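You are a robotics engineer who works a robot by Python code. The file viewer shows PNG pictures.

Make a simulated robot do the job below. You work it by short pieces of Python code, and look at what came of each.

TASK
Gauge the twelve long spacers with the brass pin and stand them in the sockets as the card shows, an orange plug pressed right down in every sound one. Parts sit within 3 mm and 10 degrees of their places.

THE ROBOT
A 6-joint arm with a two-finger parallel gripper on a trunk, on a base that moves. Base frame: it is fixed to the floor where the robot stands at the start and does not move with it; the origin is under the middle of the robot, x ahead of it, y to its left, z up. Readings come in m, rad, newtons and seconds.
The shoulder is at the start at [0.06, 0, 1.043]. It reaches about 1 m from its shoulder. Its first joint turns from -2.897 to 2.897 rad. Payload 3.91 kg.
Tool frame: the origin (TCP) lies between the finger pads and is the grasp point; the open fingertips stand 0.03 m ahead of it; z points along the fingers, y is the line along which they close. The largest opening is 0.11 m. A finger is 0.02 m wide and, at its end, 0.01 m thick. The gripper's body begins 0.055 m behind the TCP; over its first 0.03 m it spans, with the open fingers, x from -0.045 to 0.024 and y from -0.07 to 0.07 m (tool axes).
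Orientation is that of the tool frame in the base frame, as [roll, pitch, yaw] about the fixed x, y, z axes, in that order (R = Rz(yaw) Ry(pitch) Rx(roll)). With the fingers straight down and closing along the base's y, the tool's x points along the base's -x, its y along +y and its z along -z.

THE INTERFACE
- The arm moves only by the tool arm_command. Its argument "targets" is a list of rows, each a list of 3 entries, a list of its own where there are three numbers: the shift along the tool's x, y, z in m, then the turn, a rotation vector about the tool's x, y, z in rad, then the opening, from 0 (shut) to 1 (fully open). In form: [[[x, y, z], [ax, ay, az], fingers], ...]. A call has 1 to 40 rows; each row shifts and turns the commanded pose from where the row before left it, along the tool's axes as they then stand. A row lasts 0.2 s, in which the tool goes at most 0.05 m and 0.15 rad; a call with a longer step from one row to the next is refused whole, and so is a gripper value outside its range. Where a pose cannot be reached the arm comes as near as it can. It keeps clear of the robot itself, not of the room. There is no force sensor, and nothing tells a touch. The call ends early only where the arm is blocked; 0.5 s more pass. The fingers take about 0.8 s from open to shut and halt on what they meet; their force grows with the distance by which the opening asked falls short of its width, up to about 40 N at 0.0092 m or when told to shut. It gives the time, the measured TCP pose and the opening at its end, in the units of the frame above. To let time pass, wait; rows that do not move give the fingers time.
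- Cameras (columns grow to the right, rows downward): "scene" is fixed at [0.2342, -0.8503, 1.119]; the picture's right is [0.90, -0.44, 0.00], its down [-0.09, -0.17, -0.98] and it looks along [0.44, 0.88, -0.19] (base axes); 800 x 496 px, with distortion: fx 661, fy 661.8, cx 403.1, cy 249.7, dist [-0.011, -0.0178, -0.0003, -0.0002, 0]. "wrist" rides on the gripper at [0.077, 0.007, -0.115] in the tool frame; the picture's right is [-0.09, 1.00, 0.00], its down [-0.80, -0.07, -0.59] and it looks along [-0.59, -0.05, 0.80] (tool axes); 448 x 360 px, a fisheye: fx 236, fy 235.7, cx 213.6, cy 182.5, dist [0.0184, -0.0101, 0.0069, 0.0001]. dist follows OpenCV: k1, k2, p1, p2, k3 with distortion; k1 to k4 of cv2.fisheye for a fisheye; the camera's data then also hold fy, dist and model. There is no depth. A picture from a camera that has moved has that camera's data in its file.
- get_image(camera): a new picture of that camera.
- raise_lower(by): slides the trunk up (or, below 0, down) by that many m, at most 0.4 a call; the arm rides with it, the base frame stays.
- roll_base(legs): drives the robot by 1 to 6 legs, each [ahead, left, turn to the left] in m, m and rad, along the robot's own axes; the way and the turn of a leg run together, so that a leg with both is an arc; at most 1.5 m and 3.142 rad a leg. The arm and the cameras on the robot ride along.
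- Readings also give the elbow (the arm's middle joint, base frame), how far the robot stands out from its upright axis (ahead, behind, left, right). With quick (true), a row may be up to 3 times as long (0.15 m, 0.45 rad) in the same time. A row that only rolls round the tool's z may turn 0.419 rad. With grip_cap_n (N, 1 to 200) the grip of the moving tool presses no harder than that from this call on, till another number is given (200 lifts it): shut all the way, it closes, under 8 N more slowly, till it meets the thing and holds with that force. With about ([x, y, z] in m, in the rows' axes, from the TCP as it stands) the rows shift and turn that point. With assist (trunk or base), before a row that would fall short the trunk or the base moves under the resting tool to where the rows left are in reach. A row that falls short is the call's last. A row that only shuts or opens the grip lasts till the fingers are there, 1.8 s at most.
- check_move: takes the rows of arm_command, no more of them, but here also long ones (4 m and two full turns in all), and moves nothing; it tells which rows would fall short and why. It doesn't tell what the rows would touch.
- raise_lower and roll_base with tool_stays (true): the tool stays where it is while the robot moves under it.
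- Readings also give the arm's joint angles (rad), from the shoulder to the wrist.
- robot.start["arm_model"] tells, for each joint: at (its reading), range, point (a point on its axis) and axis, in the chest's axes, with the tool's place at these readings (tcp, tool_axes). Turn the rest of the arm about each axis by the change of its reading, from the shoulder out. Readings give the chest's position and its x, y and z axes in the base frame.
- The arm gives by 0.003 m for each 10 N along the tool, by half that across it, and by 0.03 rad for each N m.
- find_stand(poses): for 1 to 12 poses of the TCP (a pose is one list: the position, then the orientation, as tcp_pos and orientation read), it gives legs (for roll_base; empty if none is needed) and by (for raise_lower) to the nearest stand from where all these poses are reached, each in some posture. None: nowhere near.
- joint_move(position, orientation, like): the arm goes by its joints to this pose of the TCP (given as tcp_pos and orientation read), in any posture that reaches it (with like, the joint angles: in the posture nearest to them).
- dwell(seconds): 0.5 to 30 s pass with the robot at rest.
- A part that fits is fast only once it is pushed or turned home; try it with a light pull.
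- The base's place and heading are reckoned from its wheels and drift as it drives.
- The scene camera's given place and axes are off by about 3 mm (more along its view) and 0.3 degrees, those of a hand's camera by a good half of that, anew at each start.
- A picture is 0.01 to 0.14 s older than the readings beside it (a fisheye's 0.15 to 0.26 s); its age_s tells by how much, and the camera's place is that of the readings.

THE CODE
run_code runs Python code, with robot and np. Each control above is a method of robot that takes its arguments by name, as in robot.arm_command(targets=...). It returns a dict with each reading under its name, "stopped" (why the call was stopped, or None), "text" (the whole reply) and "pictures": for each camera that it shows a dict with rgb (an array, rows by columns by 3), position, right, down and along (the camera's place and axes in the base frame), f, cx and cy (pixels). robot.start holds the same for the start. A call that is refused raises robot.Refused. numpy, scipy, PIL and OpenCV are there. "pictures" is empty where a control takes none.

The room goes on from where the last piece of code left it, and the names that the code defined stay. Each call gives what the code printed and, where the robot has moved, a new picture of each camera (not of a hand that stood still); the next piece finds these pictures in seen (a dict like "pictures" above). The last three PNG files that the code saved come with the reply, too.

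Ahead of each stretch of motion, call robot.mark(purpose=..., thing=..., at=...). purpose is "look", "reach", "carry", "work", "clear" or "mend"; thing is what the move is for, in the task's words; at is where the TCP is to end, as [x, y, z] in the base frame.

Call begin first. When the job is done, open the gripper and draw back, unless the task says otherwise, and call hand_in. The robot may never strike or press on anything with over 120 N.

Request:
begin()

```text
The code runs in /workdir/runs/start0.
t: 0.0
tcp_pos: [0.4023, 0.2894, 1.1265]
orientation: [-3.141, 0.001, -3.14]
width: 0.1098
joint angles: [-0.845, 0.358, 0.0, 1.442, 0.0, 1.34, 0.845]
elbow: [0.1282, 0.0772, 1.4601]
trunk travel left (down, up): [-0.458, 0.082]
robot x, y, heading: [-0.0017, -0.004, 0.002]
stands out: [0.454, 0.28, 0.384, 0.28]
chest position: [0.0012, 0.0007, 1.0425]
chest axes: [[1.0, 0.0, -0.0004], [0.0, 1.0, -0.0009], [0.0004, 0.0009, 1.0]]
at 0 s; pictures: scene, wrist
```

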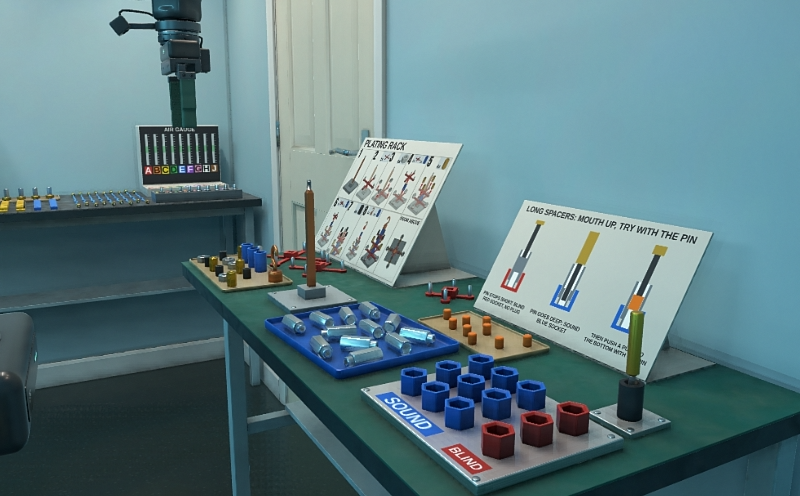

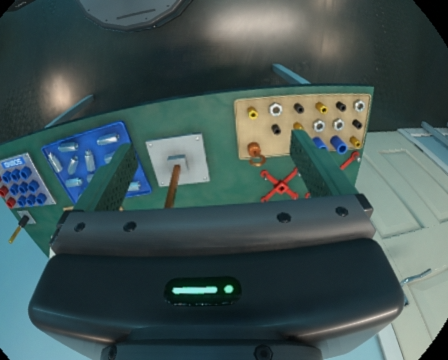

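```python
import cv2, json
from PIL import Image
s=robot.start
print({k:v for k,v in s.items() if k not in('pictures','text')})
for c,p in s['pictures'].items():
    print(c,{k:(v if k!='rgb' else v.shape) for k,v in p.items()})
def crop(rgb,box,k,name):
    x0,y0,x1,y1=box
    im=cv2.resize(rgb[y0:y1,x0:x1],None,fx=k,fy=k,interpolation=cv2.INTER_CUBIC)
    Image.fromarray(im).save(name)
sc=s['pictures']['scene']['rgb']
crop(sc,(460,185,730,400),5,'card.png')
crop(sc,(255,280,565,400),5,'tray.png')
crop(sc,(350,300,690,496),4,'sock.png')
```

```text
{'stopped': None, 't': 0.0, 'tcp_pos': [0.4023, 0.2894, 1.1265], 'orientation': [-3.141, 0.001, -3.14], 'width': 0.1098, 'joint angles': [-0.845, 0.358, 0.0, 1.442, 0.0, 1.34, 0.845], 'elbow': [0.1282, 0.0772, 1.4601], 'trunk travel left (down, up)': [-0.458, 0.082], 'robot x, y, heading': [-0.0017, -0.004, 0.002], 'stands out': [0.454, 0.28, 0.384, 0.28], 'chest position': [0.0012, 0.0007, 1.0425], 'chest axes': [[1.0, 0.0, -0.0004], [0.0, 1.0, -0.0009], [0.0004, 0.0009, 1.0]], 'arm_model': {'at': [-0.84491, 0.35832, 0.0, 1.44217, 0.0, 1.34111, 0.84491], 'range': [[-2.86234, 2.86234], [-1.46608, 2.05949], [0.0, 0.0], [0.03491, 2.6529], [-2.86234, 2.86234], [-2.00713, 2.00713], [-3.00197, 3.00197]], 'point': [[0.0596, -0.0008, -0.1799], [0.0596, -0.0009, 0.0001], [0.0895, 0.0328, 0.121], [0.1284, 0.0765, 0.4205], [0.1954, 0.1519, 0.3456], [0.4023, 0.287, 0.2901], [0.4023, 0.2871, 0.2201]], 'axis': [[0.0004, 0.0009, -1.0], [-0.7479, 0.6638, 0.0003], [0.0, 0.0, 0.0], [-0.7479, 0.6638, 0.0003], [0.6464, 0.7285, -0.2268], [-0.748, 0.6637, 0.0002], [0.0005, 0.0009, -1.0]], 'slides': [False, False, False, False, False, False, False], 'tcp': [0.4024, 0.2872, 0.0851], 'tool_axes': [[-1.0, 0.0, -0.0005], [0.0, 1.0, 0.0009], [0.0005,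 0.0009, -1.0]]}}
scene {'position': array([ 0.2342, -0.8503,  1.119 ]), 'right': array([ 0.8961, -0.4438,  0.    ]), 'down': array([-0.0861, -0.1739, -0.981 ]), 'along': array([ 0.4354,  0.8791, -0.1941]), 'f': 661.0, 'cx': 403.1, 'cy': 249.7, 'fy': 661.8, 'dist': array([-0.011 , -0.0178, -0.0003, -0.0002,  0.    ]), 'model': 'radial', 'age_s': 0.124, 'rgb': (496, 800, 3)}
wrist {'position': array([0.3272, 0.2955, 1.2401]), 'right': array([ 0.087 ,  0.9962, -0.0015]), 'down': array([ 0.801 , -0.069 ,  0.5948]), 'along': array([ 0.5924, -0.053 , -0.804 ]), 'f': 236.0, 'cx': 213.6, 'cy': 182.5, 'fy': 235.7, 'dist': array([ 0.0184, -0.0101,  0.0069,  0.0001]), 'model': 'fisheye', 'age_s': 0.2, 'rgb': (360, 448, 3)}
at 0 s; pictures: card.png, tray.png, sock.png
```

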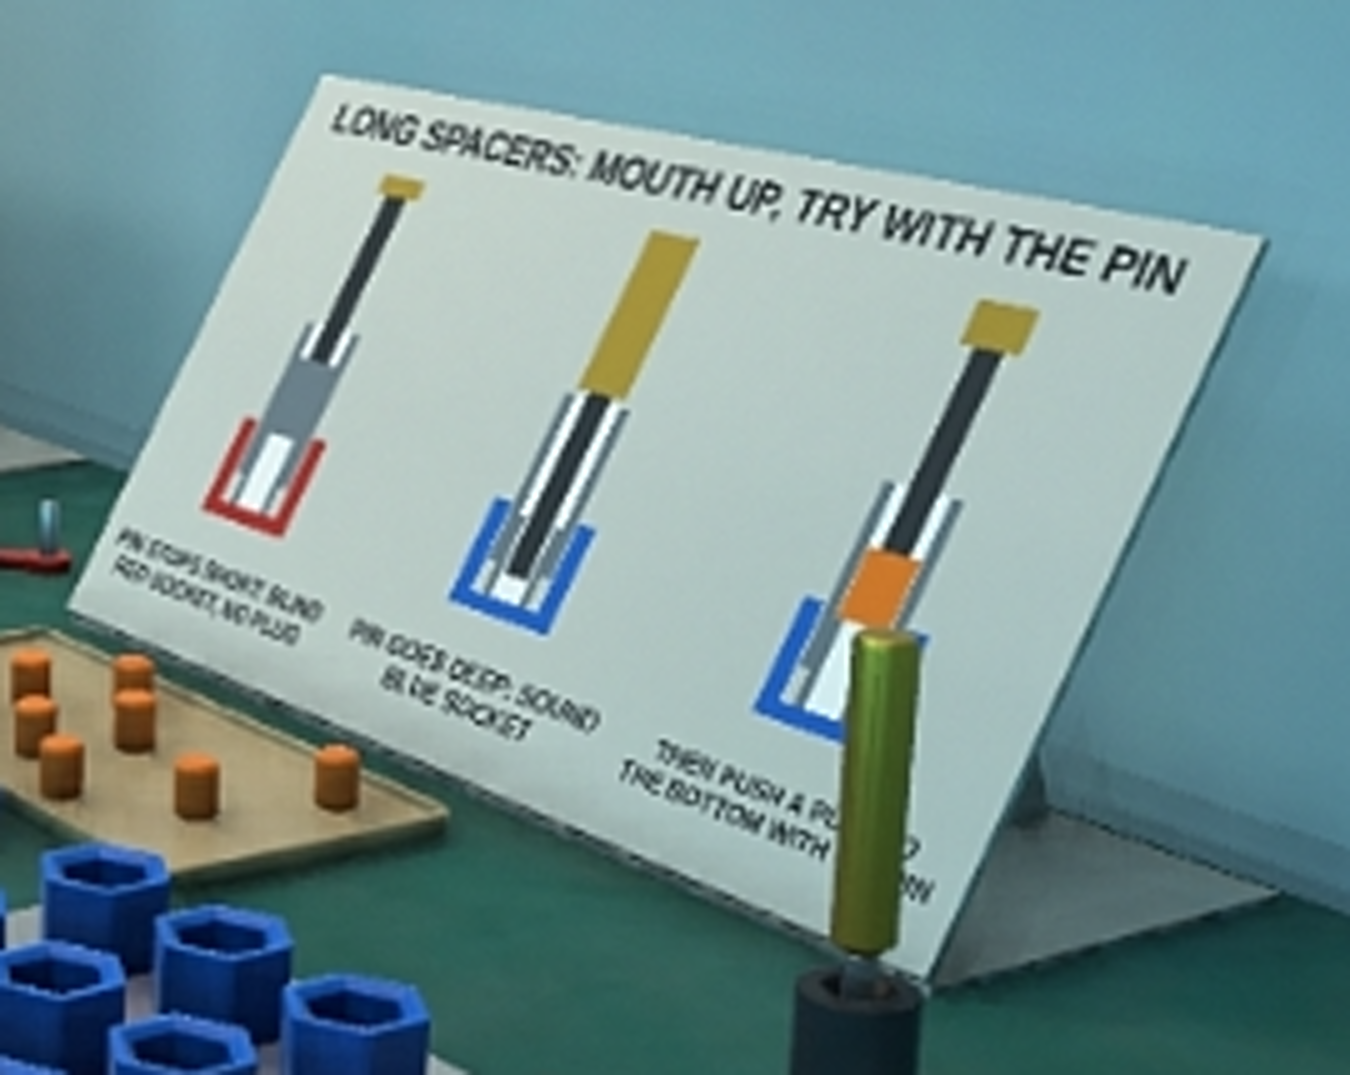

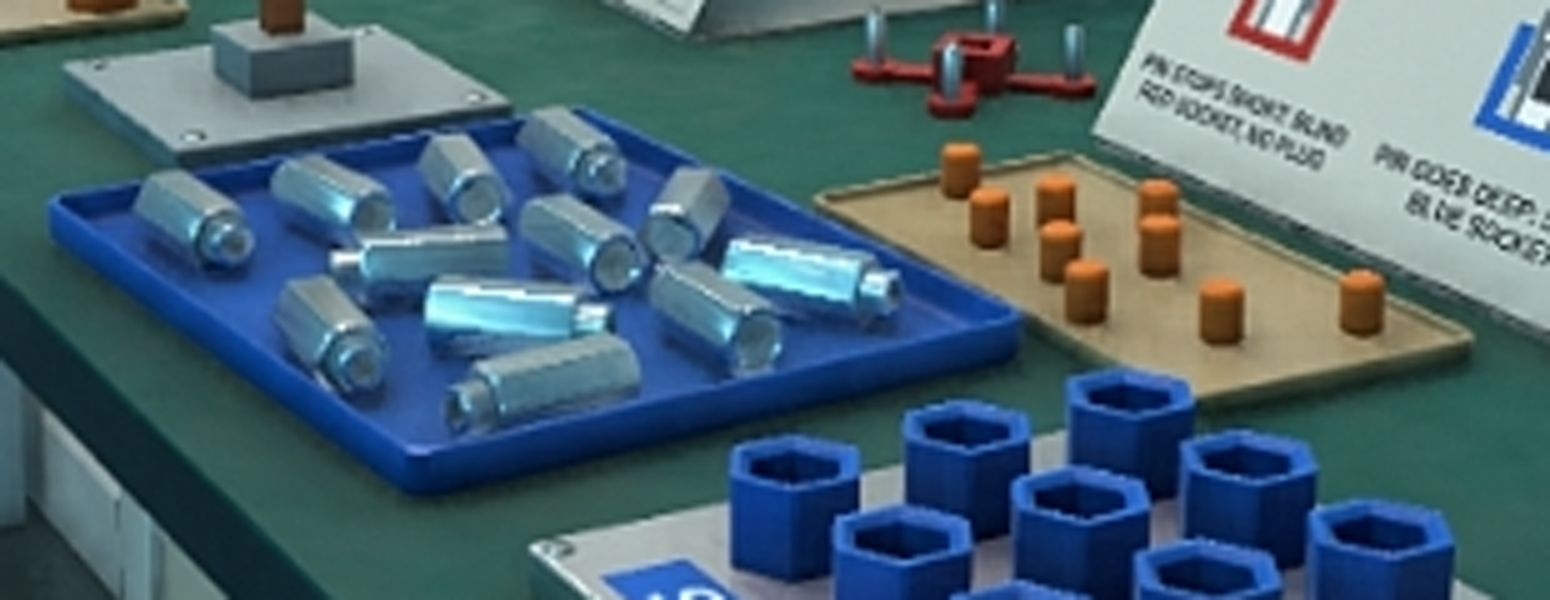

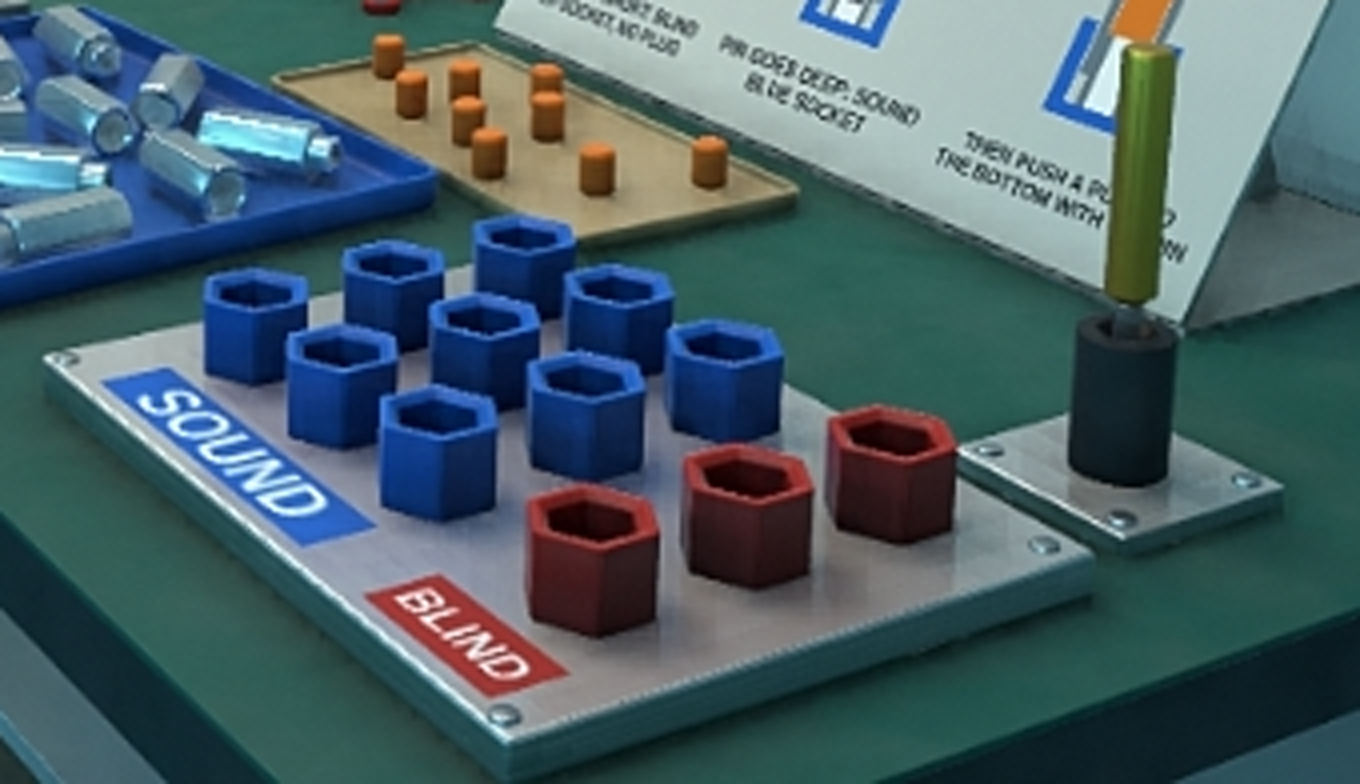

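```python
from scipy.spatial.transform import Rotation as Rot
from scipy.optimize import least_squares
def camR(p): 
    M=np.stack([p['right'],p['down'],p['along']],1).astype(float)
    U,_,Vt=np.linalg.svd(M); return U@Vt
def Kof(p): return np.array([[p['f'],0,p['cx']],[0,p['fy'],p['cy']],[0,0,1.]])
def proj(p,X):
    X=np.atleast_2d(np.asarray(X,float)); c=(X-p['position'])@camR(p)
    d=p['dist']
    if p['model']=='fisheye':
        r=np.hypot(c[:,0],c[:,1])+1e-12; th=np.arctan2(r,c[:,2])
        td=th*(1+d[0]*th**2+d[1]*th**4+d[2]*th**6+d[3]*th**8)
        x=c[:,0]/r*td; y=c[:,1]/r*td
    else:
        a=c[:,0]/c[:,2]; b=c[:,1]/c[:,2]; r2=a*a+b*b
        k=1+d[0]*r2+d[1]*r2**2+d[4]*r2**3
        x=a*k+2*d[2]*a*b+d[3]*(r2+2*a*a); y=b*k+d[2]*(r2+2*b*b)+2*d[3]*a*b
    return np.stack([p['f']*x+p['cx'],p['fy']*y+p['cy']],1)
def rays(p,uv):
    uv=np.atleast_2d(np.asarray(uv,float)); d=p['dist']
    if p['model']=='fisheye':
        x=(uv[:,0]-p['cx'])/p['f']; y=(uv[:,1]-p['cy'])/p['fy']; td=np.hypot(x,y)+1e-12; th=td.copy()
        for _ in range(20): th=td/(1+d[0]*th**2+d[1]*th**4+d[2]*th**6+d[3]*th**8)
        c=np.stack([x/td*np.sin(th),y/td*np.sin(th),np.cos(th)],1)
    else:
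        n=cv2.undistortPoints(uv.reshape(-1,1,2),Kof(p),np.array(d)).reshape(-1,2)
        c=np.c_[n,np.ones(len(n))]; c/=np.linalg.norm(c,axis=1)[:,None]
    return c@camR(p).T
def onz(p,uv,z):
    r=rays(p,uv); t=(z-p['position'][2])/r[:,2]; return p['position']+r*t[:,None]
def tri(obs):
    A=np.zeros((3,3));b=np.zeros(3);L=[]
    for p,uv in obs:
        r=rays(p,uv)[0]; M=np.eye(3)-np.outer(r,r); A+=M; b+=M@p['position']; L.append((M,p['position']))
    X=np.linalg.solve(A,b); return X,[float(np.linalg.norm(M@(X-o))) for M,o in L]
def zoom(rgb,box,k,name,step=10,pts=None,lines=None,gain=1.0):
    x0,y0,x1,y1=[int(v) for v in box]; x0=max(x0,0);y0=max(y0,0);x1=min(x1,rgb.shape[1]);y1=min(y1,rgb.shape[0])
    im=cv2.resize(np.ascontiguousarray(rgb[y0:y1,x0:x1]),None,fx=k,fy=k,interpolation=cv2.INTER_CUBIC)
    if gain!=1: im=(255*(im/255.)**(1/gain)).astype(np.uint8)
    f=lambda u,v:(int(round((u-x0+.5)*k-.5)),int(round((v-y0+.5)*k-.5)))
    if step:
        for u in range((x0//step+1)*step,x1,step):
            a=f(u,y0)[0]; cv2.line(im,(a,0),(a,8),(255,255,0),1); cv2.putText(im,str(u),(a-12,20),0,0.4,(255,255,0),1)
        for v in range((y0//step+1)*step,y1,step):
            a=f(x0,v)[1]; cv2.line(im,(0,a),(8,a),(255,255,0),1); cv2.putText(im,str(v),(10,a+4),0,0.4,(255,255,0),1)
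    if pts is not None:
        for u,v in pts: cv2.drawMarker(im,f(u,v),(255,0,255),cv2.MARKER_CROSS,9,1)
    if lines is not None:
        for L in lines:
            cv2.polylines(im,[np.array([f(u,v) for u,v in L],np.int32)],False,(255,0,255),1,cv2.LINE_AA)
    if name: Image.fromarray(im).save(name)
    return im
np.set_printoptions(precision=4,suppress=True,linewidth=160)
S0=s['pictures']['scene'];W0=s['pictures']['wrist']
zoom(W0['rgb'],(0,110,220,260),7,'a.png')
zoom(S0['rgb'],(255,270,475,390),7,'b.png')
```

```text
at 0 s; pictures: a.png, b.png
```

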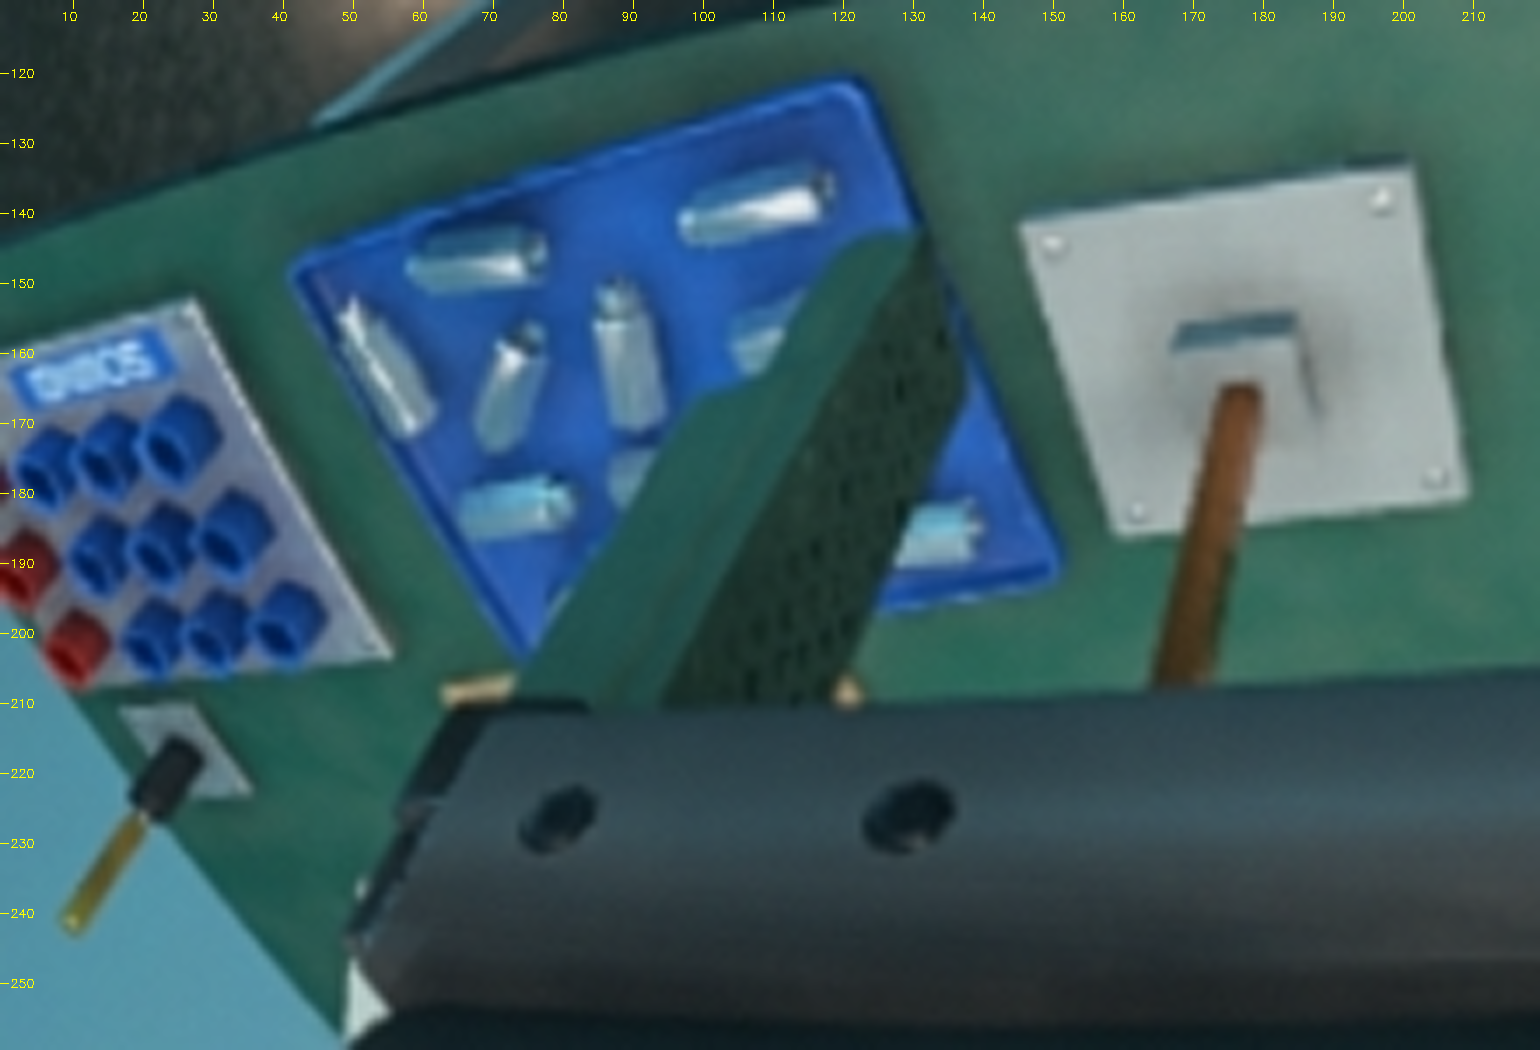

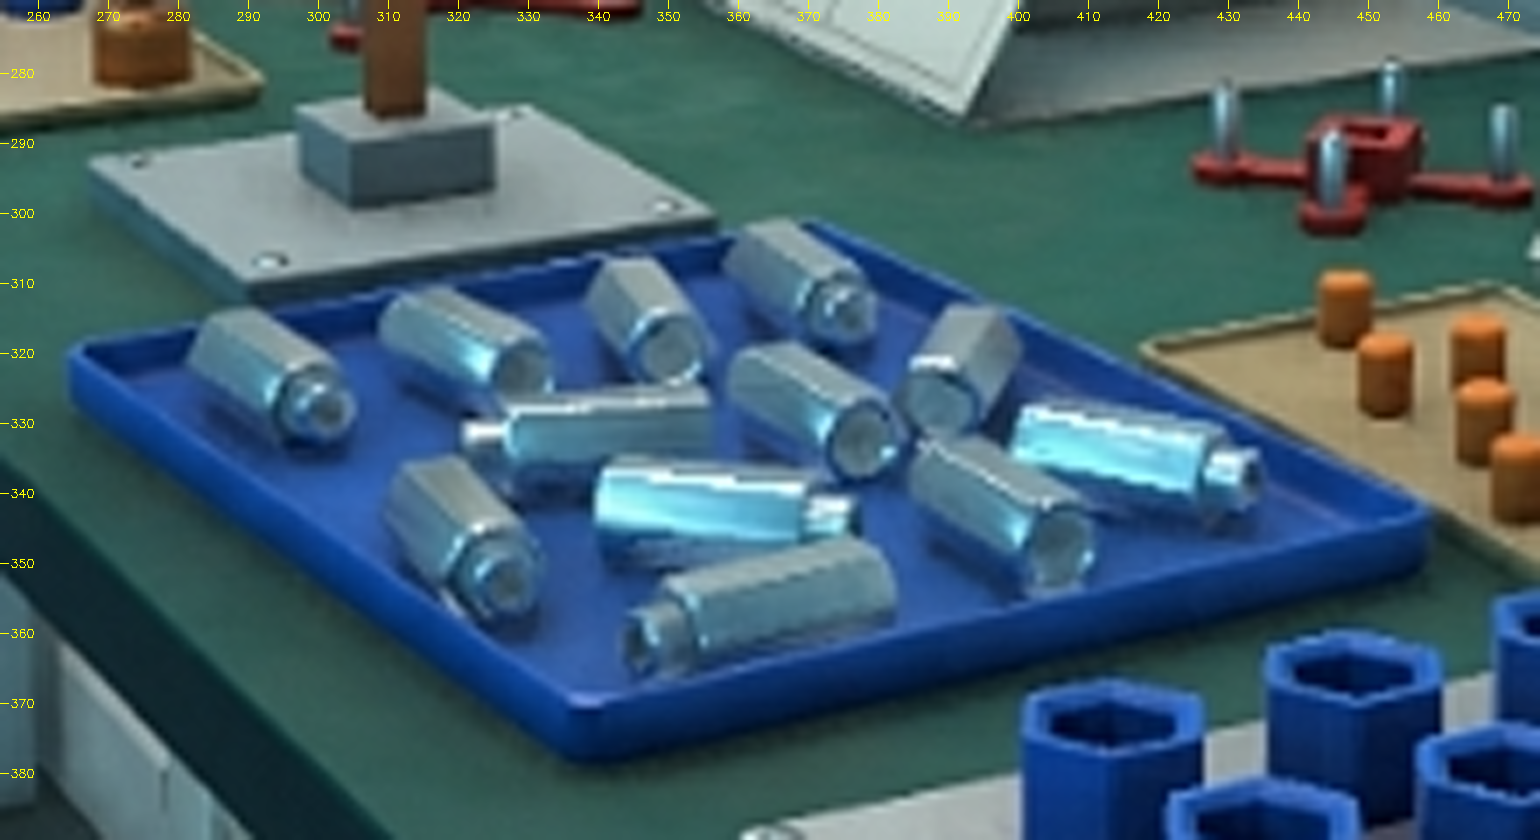

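```python
pairs={'screwA':((274.5,292.5),(197,138)),'screwB':((293,307),(150,144.5)),'screwC':((349.5,299),(162,182.5)),'screwD':((328,286),(204.5,177.5)),
'trayNL':((265.5,319.5),(121,122)),'trayNR':((338,369.5),(42,148.5)),'trayFL':((371,302),(150.5,191)),
'plateScrew':((366,389.5),(26,154.5)),'pintop':((637,312),(10,241))}
for k,(a,b) in pairs.items(): print(k,*tri([(S0,a),(W0,b)]))
zoom(S0['rgb'],(355,340,635,496),5,'a.png')
zoom(S0['rgb'],(570,295,690,445),7,'b.png')
zoom(S0['rgb'],(410,295,560,370),9,'c.png')
```

```text
screwA [0.5259 0.2449 0.8228] [0.0015718527827156405, 0.001571852782715705]
screwB [0.5298 0.1475 0.8218] [0.0008956862451300642, 0.0008956862451302533]
screwC [0.6284 0.1519 0.8211] [0.001951519486886545, 0.0019515194868866962]
screwD [0.6244 0.2488 0.8212] [0.0030788416175171573, 0.0030788416175169583]
trayNL [0.4723 0.0991 0.8223] [0.0006355029165973795, 0.0006355029165972691]
trayNR [ 0.5008 -0.1331  0.8198] [0.00018802857688428188, 0.00018802857688428573]
trayFL [0.6521 0.1181 0.8206] [0.0030916215757625025, 0.003091621575762417]
plateScrew [ 0.5087 -0.2008  0.8183] [0.00021643511644708744, 0.00021643511644721598]
pintop [ 0.7356 -0.3737  0.9225] [0.0033990899243954566, 0.003399089924395586]
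at 0 s; pictures: a.png, b.png, c.png
```

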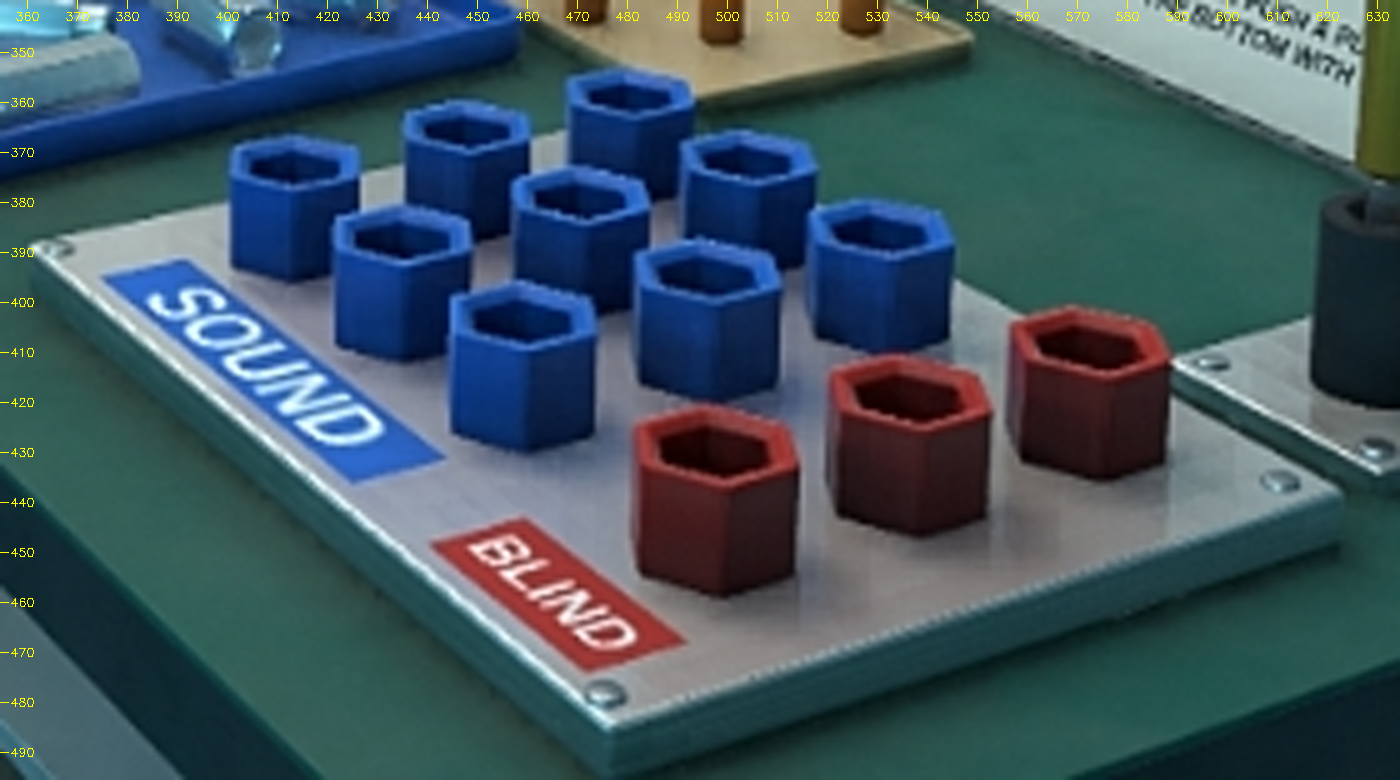

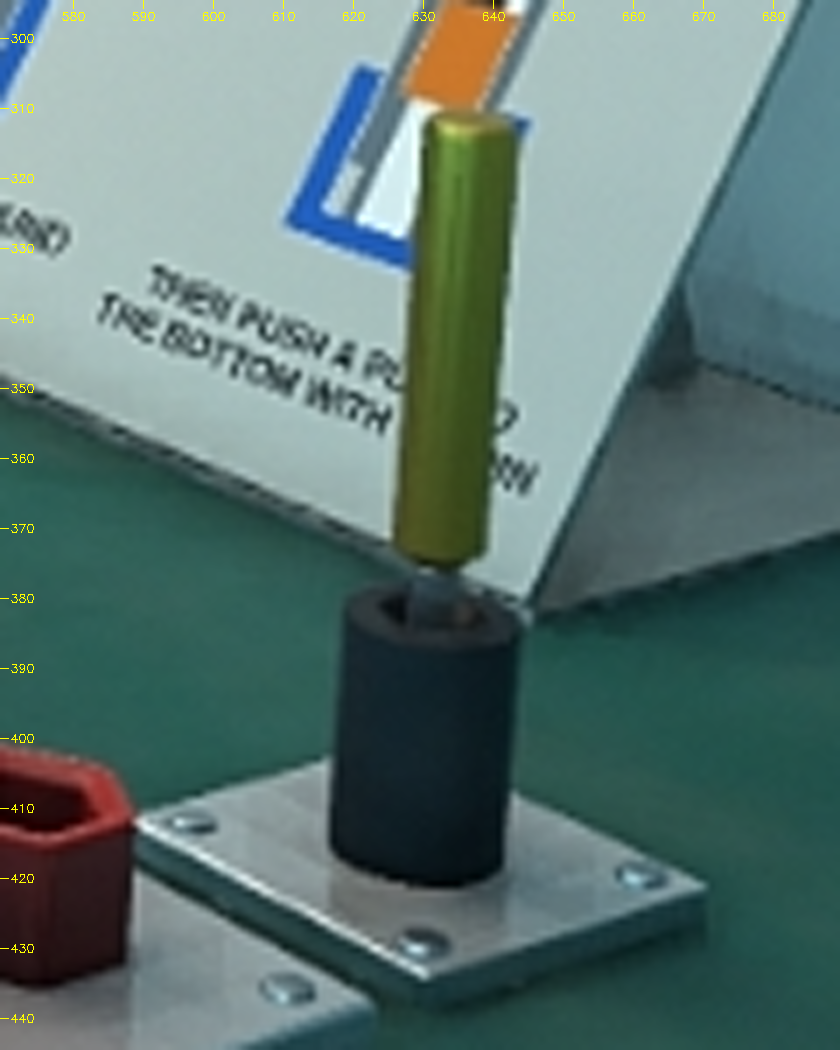

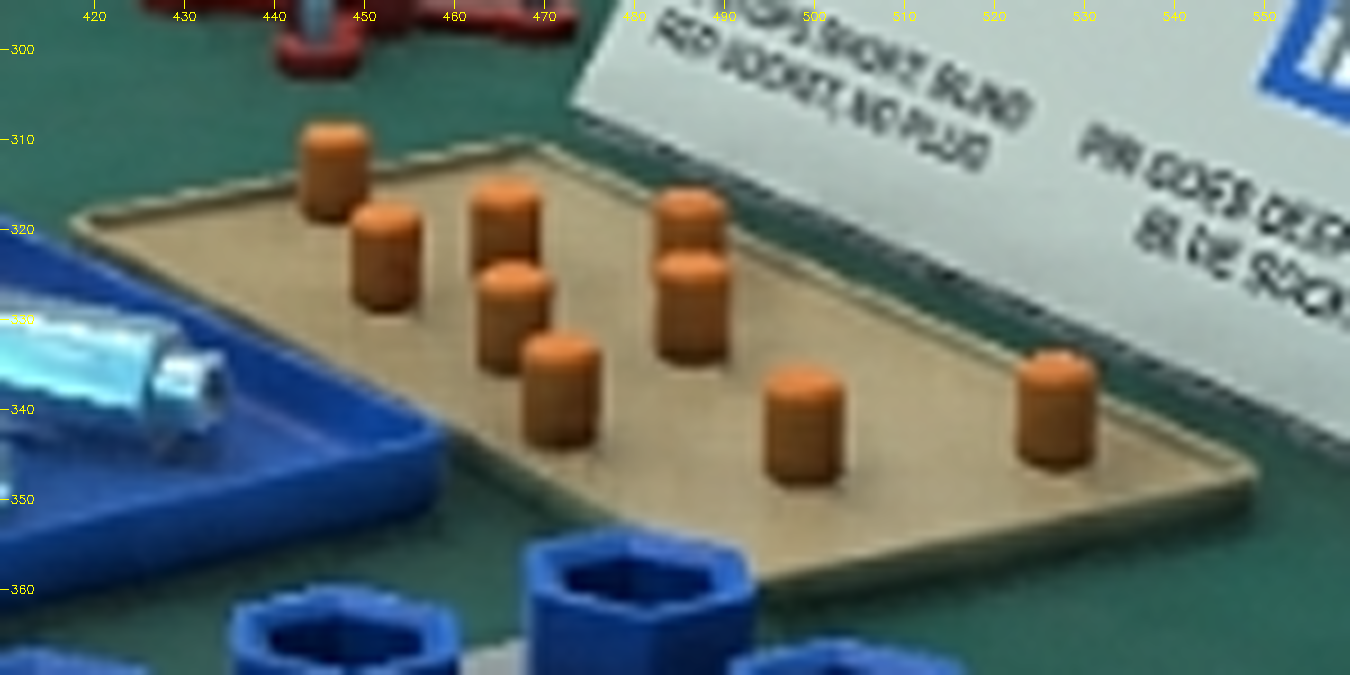

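```python
def plan(p,xr,yr,z,res,name,grid=0.02,marks=None,lines=None,gain=1.0):
    # image: up=+x, left=+y
    xs=np.arange(xr[1],xr[0],-res); ys=np.arange(yr[1],yr[0],-res)
    Y,X=np.meshgrid(ys,xs); P=np.stack([X.ravel(),Y.ravel(),np.full(X.size,z)],1)
    uv=proj(p,P).astype(np.float32).reshape(X.shape+(2,))
    im=cv2.remap(p['rgb'],uv[...,0],uv[...,1],cv2.INTER_CUBIC)
    if gain!=1: im=(255*(im/255.)**(1/gain)).astype(np.uint8)
    f=lambda x,y:(int(round((yr[1]-y)/res)),int(round((xr[1]-x)/res)))
    if grid:
        for x in np.arange(np.ceil(xr[0]/grid)*grid,xr[1],grid):
            a=f(x,0)[1]; cv2.line(im,(0,a),(8,a),(255,255,0),1); cv2.putText(im,'%.0f'%(x*1000),(10,a+4),0,0.4,(255,255,0),1)
        for y in np.arange(np.ceil(yr[0]/grid)*grid,yr[1],grid):
            a=f(0,y)[0]; cv2.line(im,(a,0),(a,8),(255,255,0),1); cv2.putText(im,'%.0f'%(y*1000),(a-14,20),0,0.4,(255,255,0),1)
    if marks is not None:
        for m in marks: cv2.drawMarker(im,f(m[0],m[1]),(255,0,255),cv2.MARKER_CROSS,9,1)
    if lines is not None:
        for L in lines: cv2.polylines(im,[np.array([f(q[0],q[1]) for q in L],np.int32)],False,(255,0,255),1,cv2.LINE_AA)
    if name: Image.fromarray(im).save(name)
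    return im
plan(S0,(0.42,0.92),(-0.46,0.3),0.82,0.0005,'a.png',grid=0.05)
# heights
def height(p,base_uv,zb,top_uv):
    B=onz(p,base_uv,zb)[0]; r=rays(p,top_uv)[0]; t=np.dot(B[:2]-p['position'][:2],r[:2])/np.dot(r[:2],r[:2]); return B,(p['position']+t*r)
print('socket',height(S0,(499.5,458.5),0.818,(499.5,437.5)))
print('plate',height(S0,(476.5,485),0.818,(476.5,495)))
print('plug',height(S0,(498.5,348.5),0.812,(498.5,338)))
print('holder',height(S0,(629,421),0.814,(631,386.5)))
print('tray',height(S0,(338,370),0.82,(338,378.5)))
print('post',height(S0,(311,286),0.84,(309,181)))
print('card',onz(S0,[(473,306),(645,381)],0.81))
zoom(S0['rgb'],(470,200,700,390),6,'b.png')
```

```text
socket (array([ 0.5561, -0.397 ,  0.818 ]), array([ 0.5556, -0.3967,  0.8385]))
plate (array([ 0.5135, -0.4252,  0.818 ]), array([ 0.5137, -0.4254,  0.8087]))
plug (array([ 0.7317, -0.1392,  0.812 ]), array([ 0.7313, -0.139 ,  0.827 ]))
holder (array([ 0.7237, -0.387 ,  0.814 ]), array([ 0.7233, -0.3866,  0.8518]))
tray (array([ 0.5002, -0.135 ,  0.82  ]), array([ 0.5   , -0.1349,  0.8091]))
post (array([0.5783, 0.1979, 0.84  ]), array([0.5798, 0.1975, 1.0184]))
card [[ 0.8163  0.0596  0.81  ]
 [ 0.8272 -0.3093  0.81  ]]
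at 0 s; pictures: a.png, b.png
```

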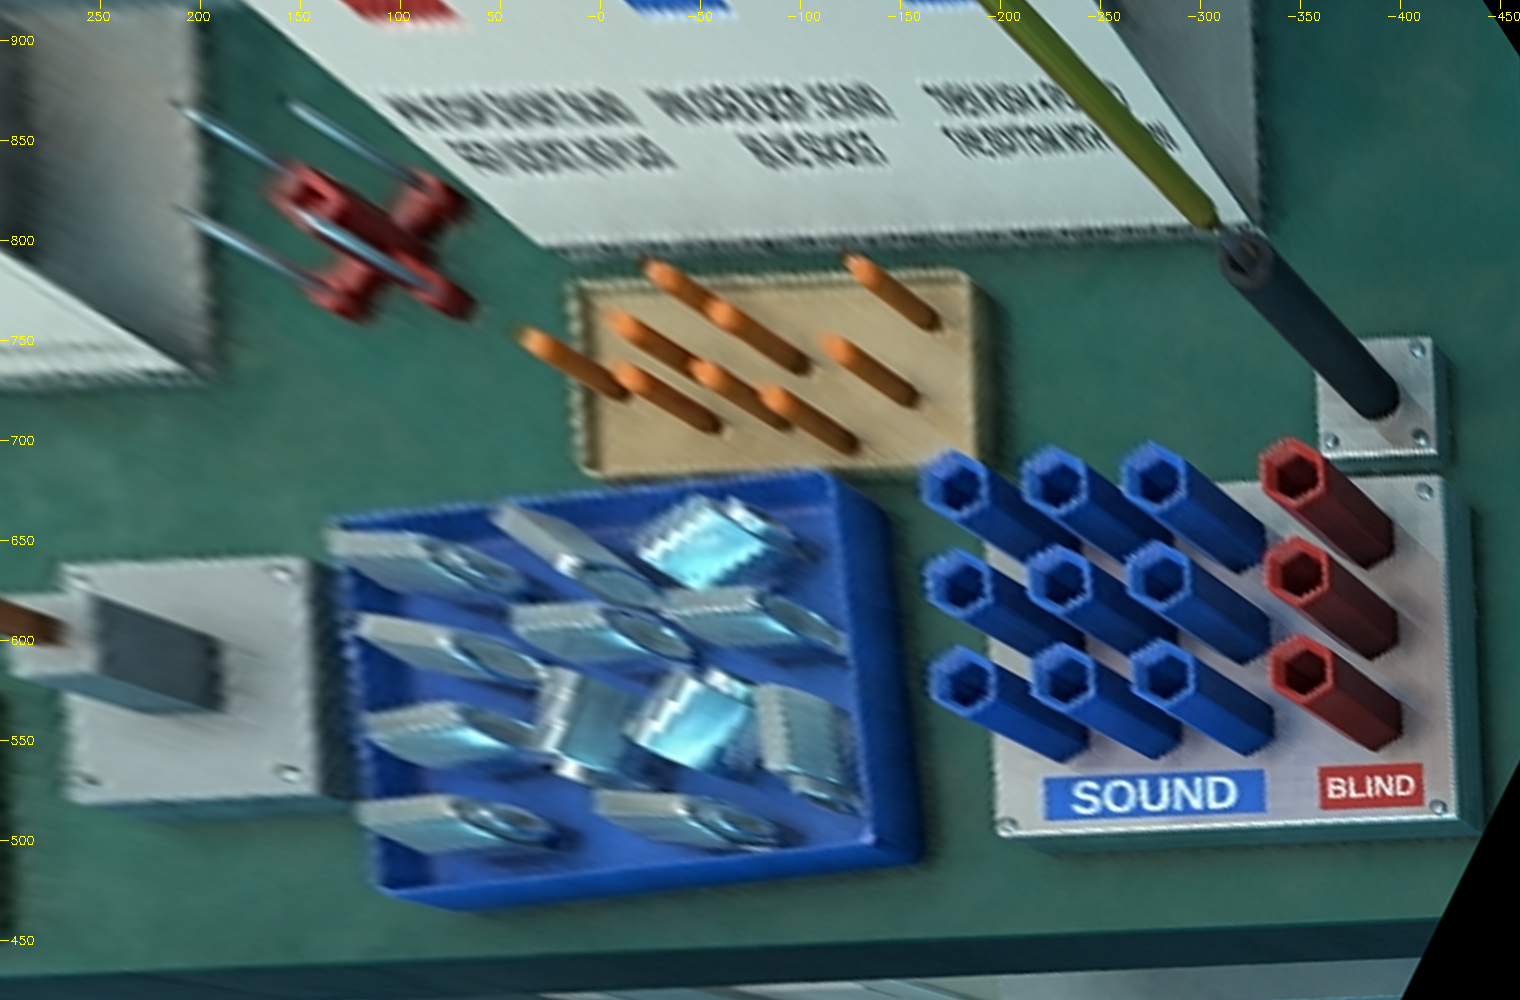

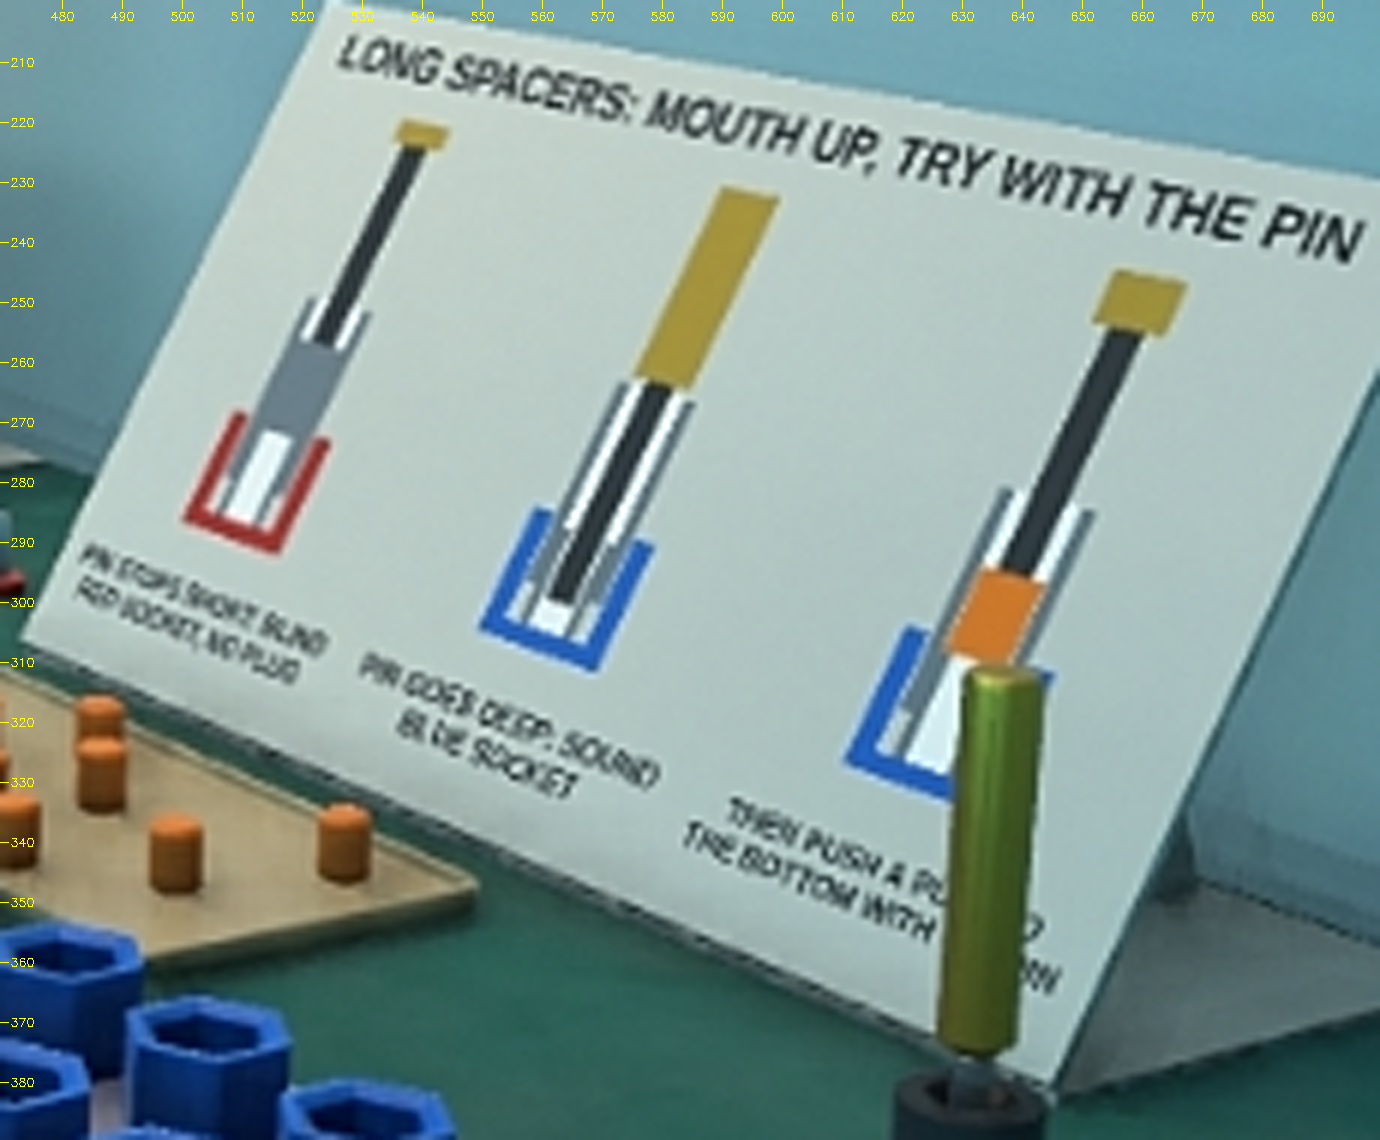

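```python
BL,BR=onz(S0,[(473,306.3),(645,381)],0.81)
e=(BR-BL)/np.linalg.norm(BR-BL)
def f(v):
    n=np.array([-e[1],e[0],0]); up=n*np.sin(v[0])+np.array([0,0,np.cos(v[0])])
    return (proj(S0,[BL+up*v[1],BR+up*v[1]])-np.array([(524.3,199.5),(713,232.3)])).ravel()
r=least_squares(f,[0.4,0.2]);print(r.x,r.fun,np.linalg.norm(BR-BL))
n=np.array([-e[1],e[0],0]); up=n*np.sin(r.x[0])+np.array([0,0,np.cos(r.x[0])])
print('card top',BL+up*r.x[1],BR+up*r.x[1])
res=0.00025
A,B=np.meshgrid(np.arange(0,0.37,res),np.arange(r.x[1],0,-res))
P=BL+A.reshape(-1,1)*e+B.reshape(-1,1)*up
uv=proj(S0,P).astype(np.float32).reshape(A.shape+(2,))
im=cv2.remap(S0['rgb'],uv[...,0],uv[...,1],cv2.INTER_CUBIC); Image.fromarray(im).save('a.png')
plan(S0,(0.5,0.72),(-0.44,-0.18),0.8385,0.00025,'b.png',grid=0.02)
plan(S0,(0.46,0.70),(-0.16,0.14),0.822,0.00025,'c.png',grid=0.02)
```

```text
[0.5236 0.2006] [-0.1784  0.4772  0.1443 -0.338 ] 0.3675466910312026
card top [0.9155 0.0613 0.9837] [ 0.9275 -0.306   0.9837]
at 0 s; pictures: a.png, b.png, c.png
```

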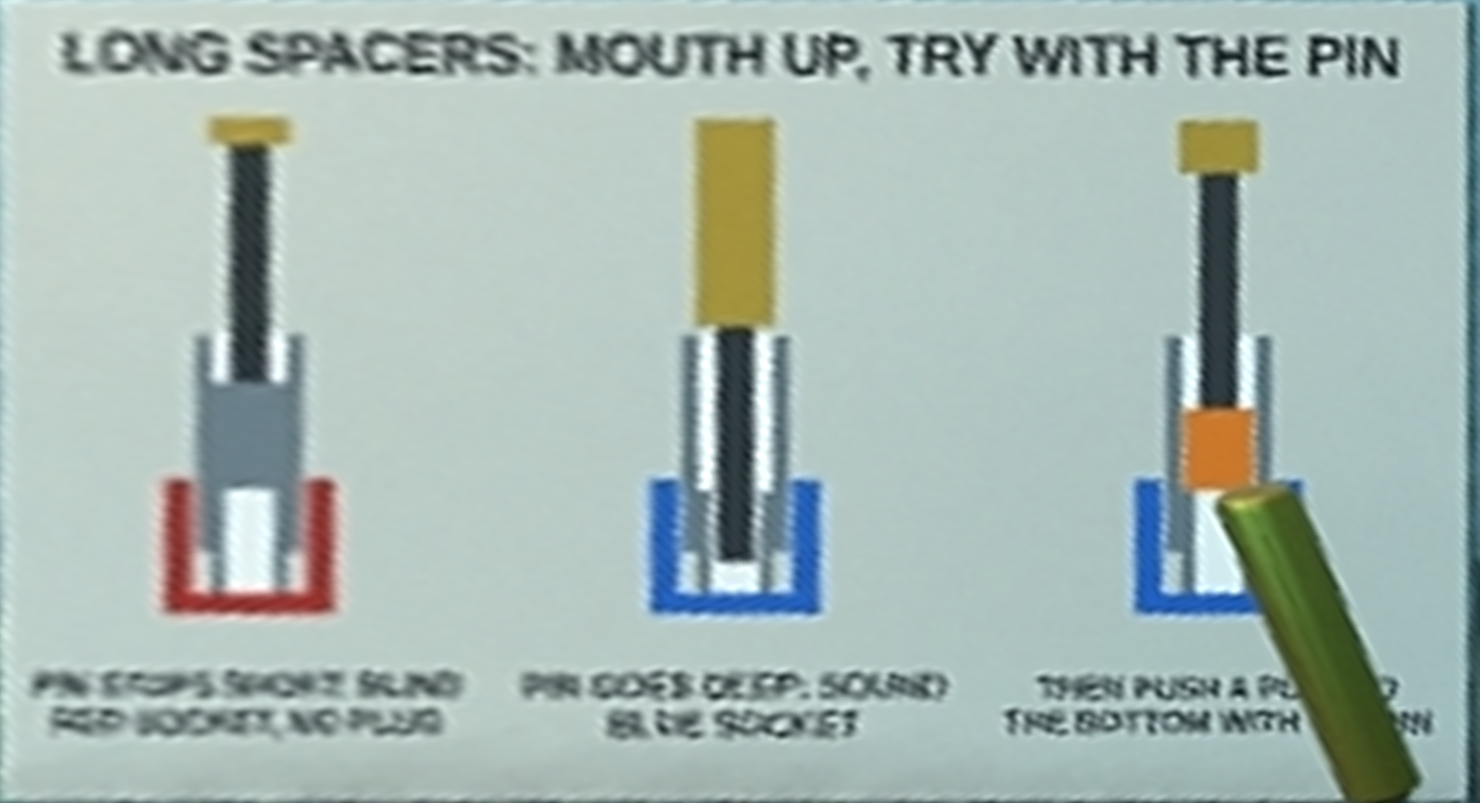

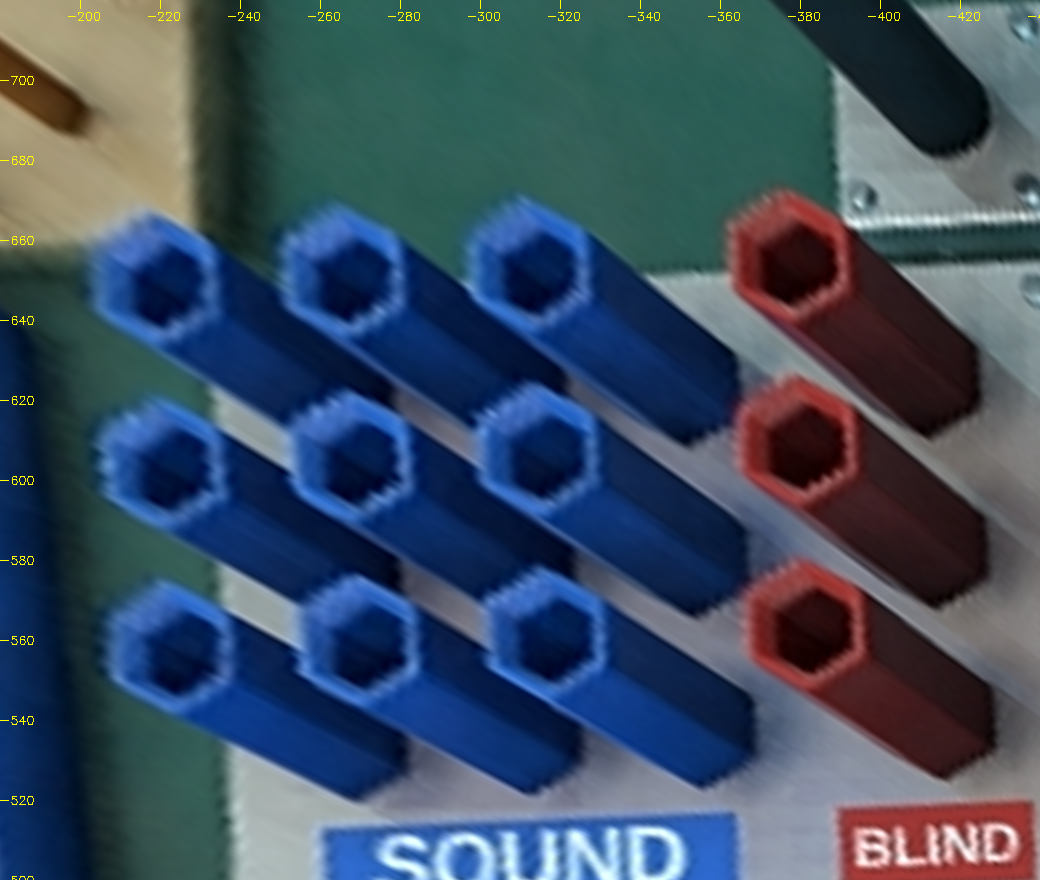

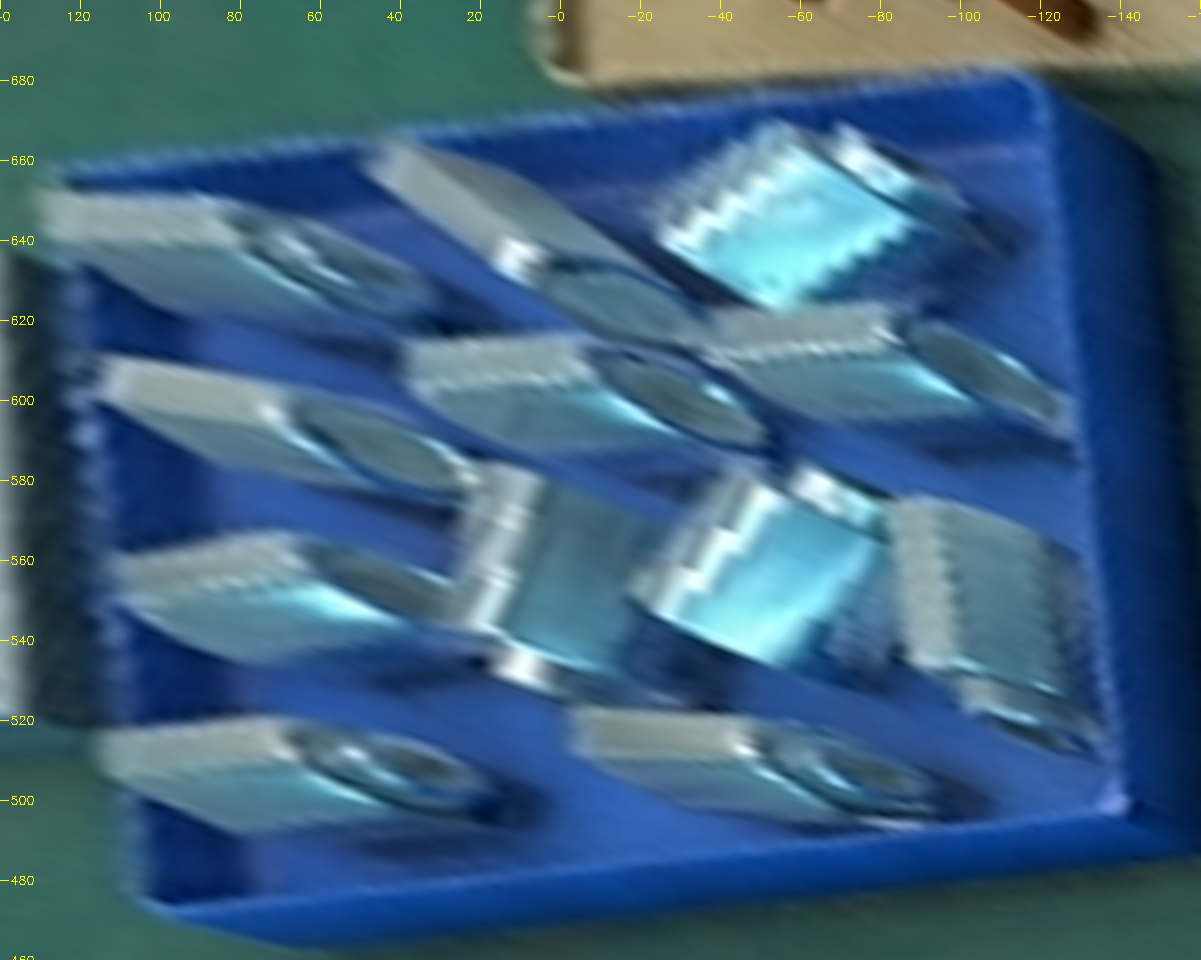

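```python
def pose_of(r):
    return np.array(r['tcp_pos'],float),Rot.from_euler('xyz',r['orientation']).as_matrix()
p0,R0=pose_of(s)
box=lambda x0,x1,y0,y1,z:[(x0,y0,z),(x1,y0,z),(x1,y1,z),(x0,y1,z),(x0,y0,z)]
L=[proj(S0,p0+np.array(b)@R0.T) for b in [box(-.045,.024,-.07,.07,-.055),box(-.045,.024,-.07,.07,-.085),box(-.01,.01,.055,.065,.03),box(-.01,.01,-.065,-.055,.03)]]
pts=proj(S0,p0+np.array([(0,0,0),(.077,.007,-.115),(0,0,-.205),(0,0,-.135)])@R0.T)
a=zoom(S0['rgb'],(95,0,235,140),7,None,pts=pts,lines=L,gain=1.8); b=zoom(S0['rgb'],(95,0,235,140),7,None,gain=1.8)
Image.fromarray(np.hstack([a,b])).save('a.png')
zoom(W0['rgb'],(0,0,448,360),3,'b.png',step=20,gain=1.5,lines=[proj(W0,p0+np.array(b)@R0.T) for b in [box(-.01,.01,.055,.065,.03),box(-.01,.01,-.065,-.055,.03),box(-.045,.024,-.07,.07,-.055)]])
print(s['text'])
print([m for m in dir(robot) if not m.startswith('_')])
```

```text
t: 0.0
tcp_pos: [0.4023, 0.2894, 1.1265]
orientation: [-3.141, 0.001, -3.14]
width: 0.1098
joint angles: [-0.845, 0.358, 0.0, 1.442, 0.0, 1.34, 0.845]
elbow: [0.1282, 0.0772, 1.4601]
trunk travel left (down, up): [-0.458, 0.082]
robot x, y, heading: [-0.0017, -0.004, 0.002]
stands out: [0.454, 0.28, 0.384, 0.28]
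chest position: [0.0012, 0.0007, 1.0425]
chest axes: [[1.0, 0.0, -0.0004], [0.0, 1.0, -0.0009], [0.0004, 0.0009, 1.0]]
['Refused', 'start']
at 0 s; pictures: a.png, b.png
```

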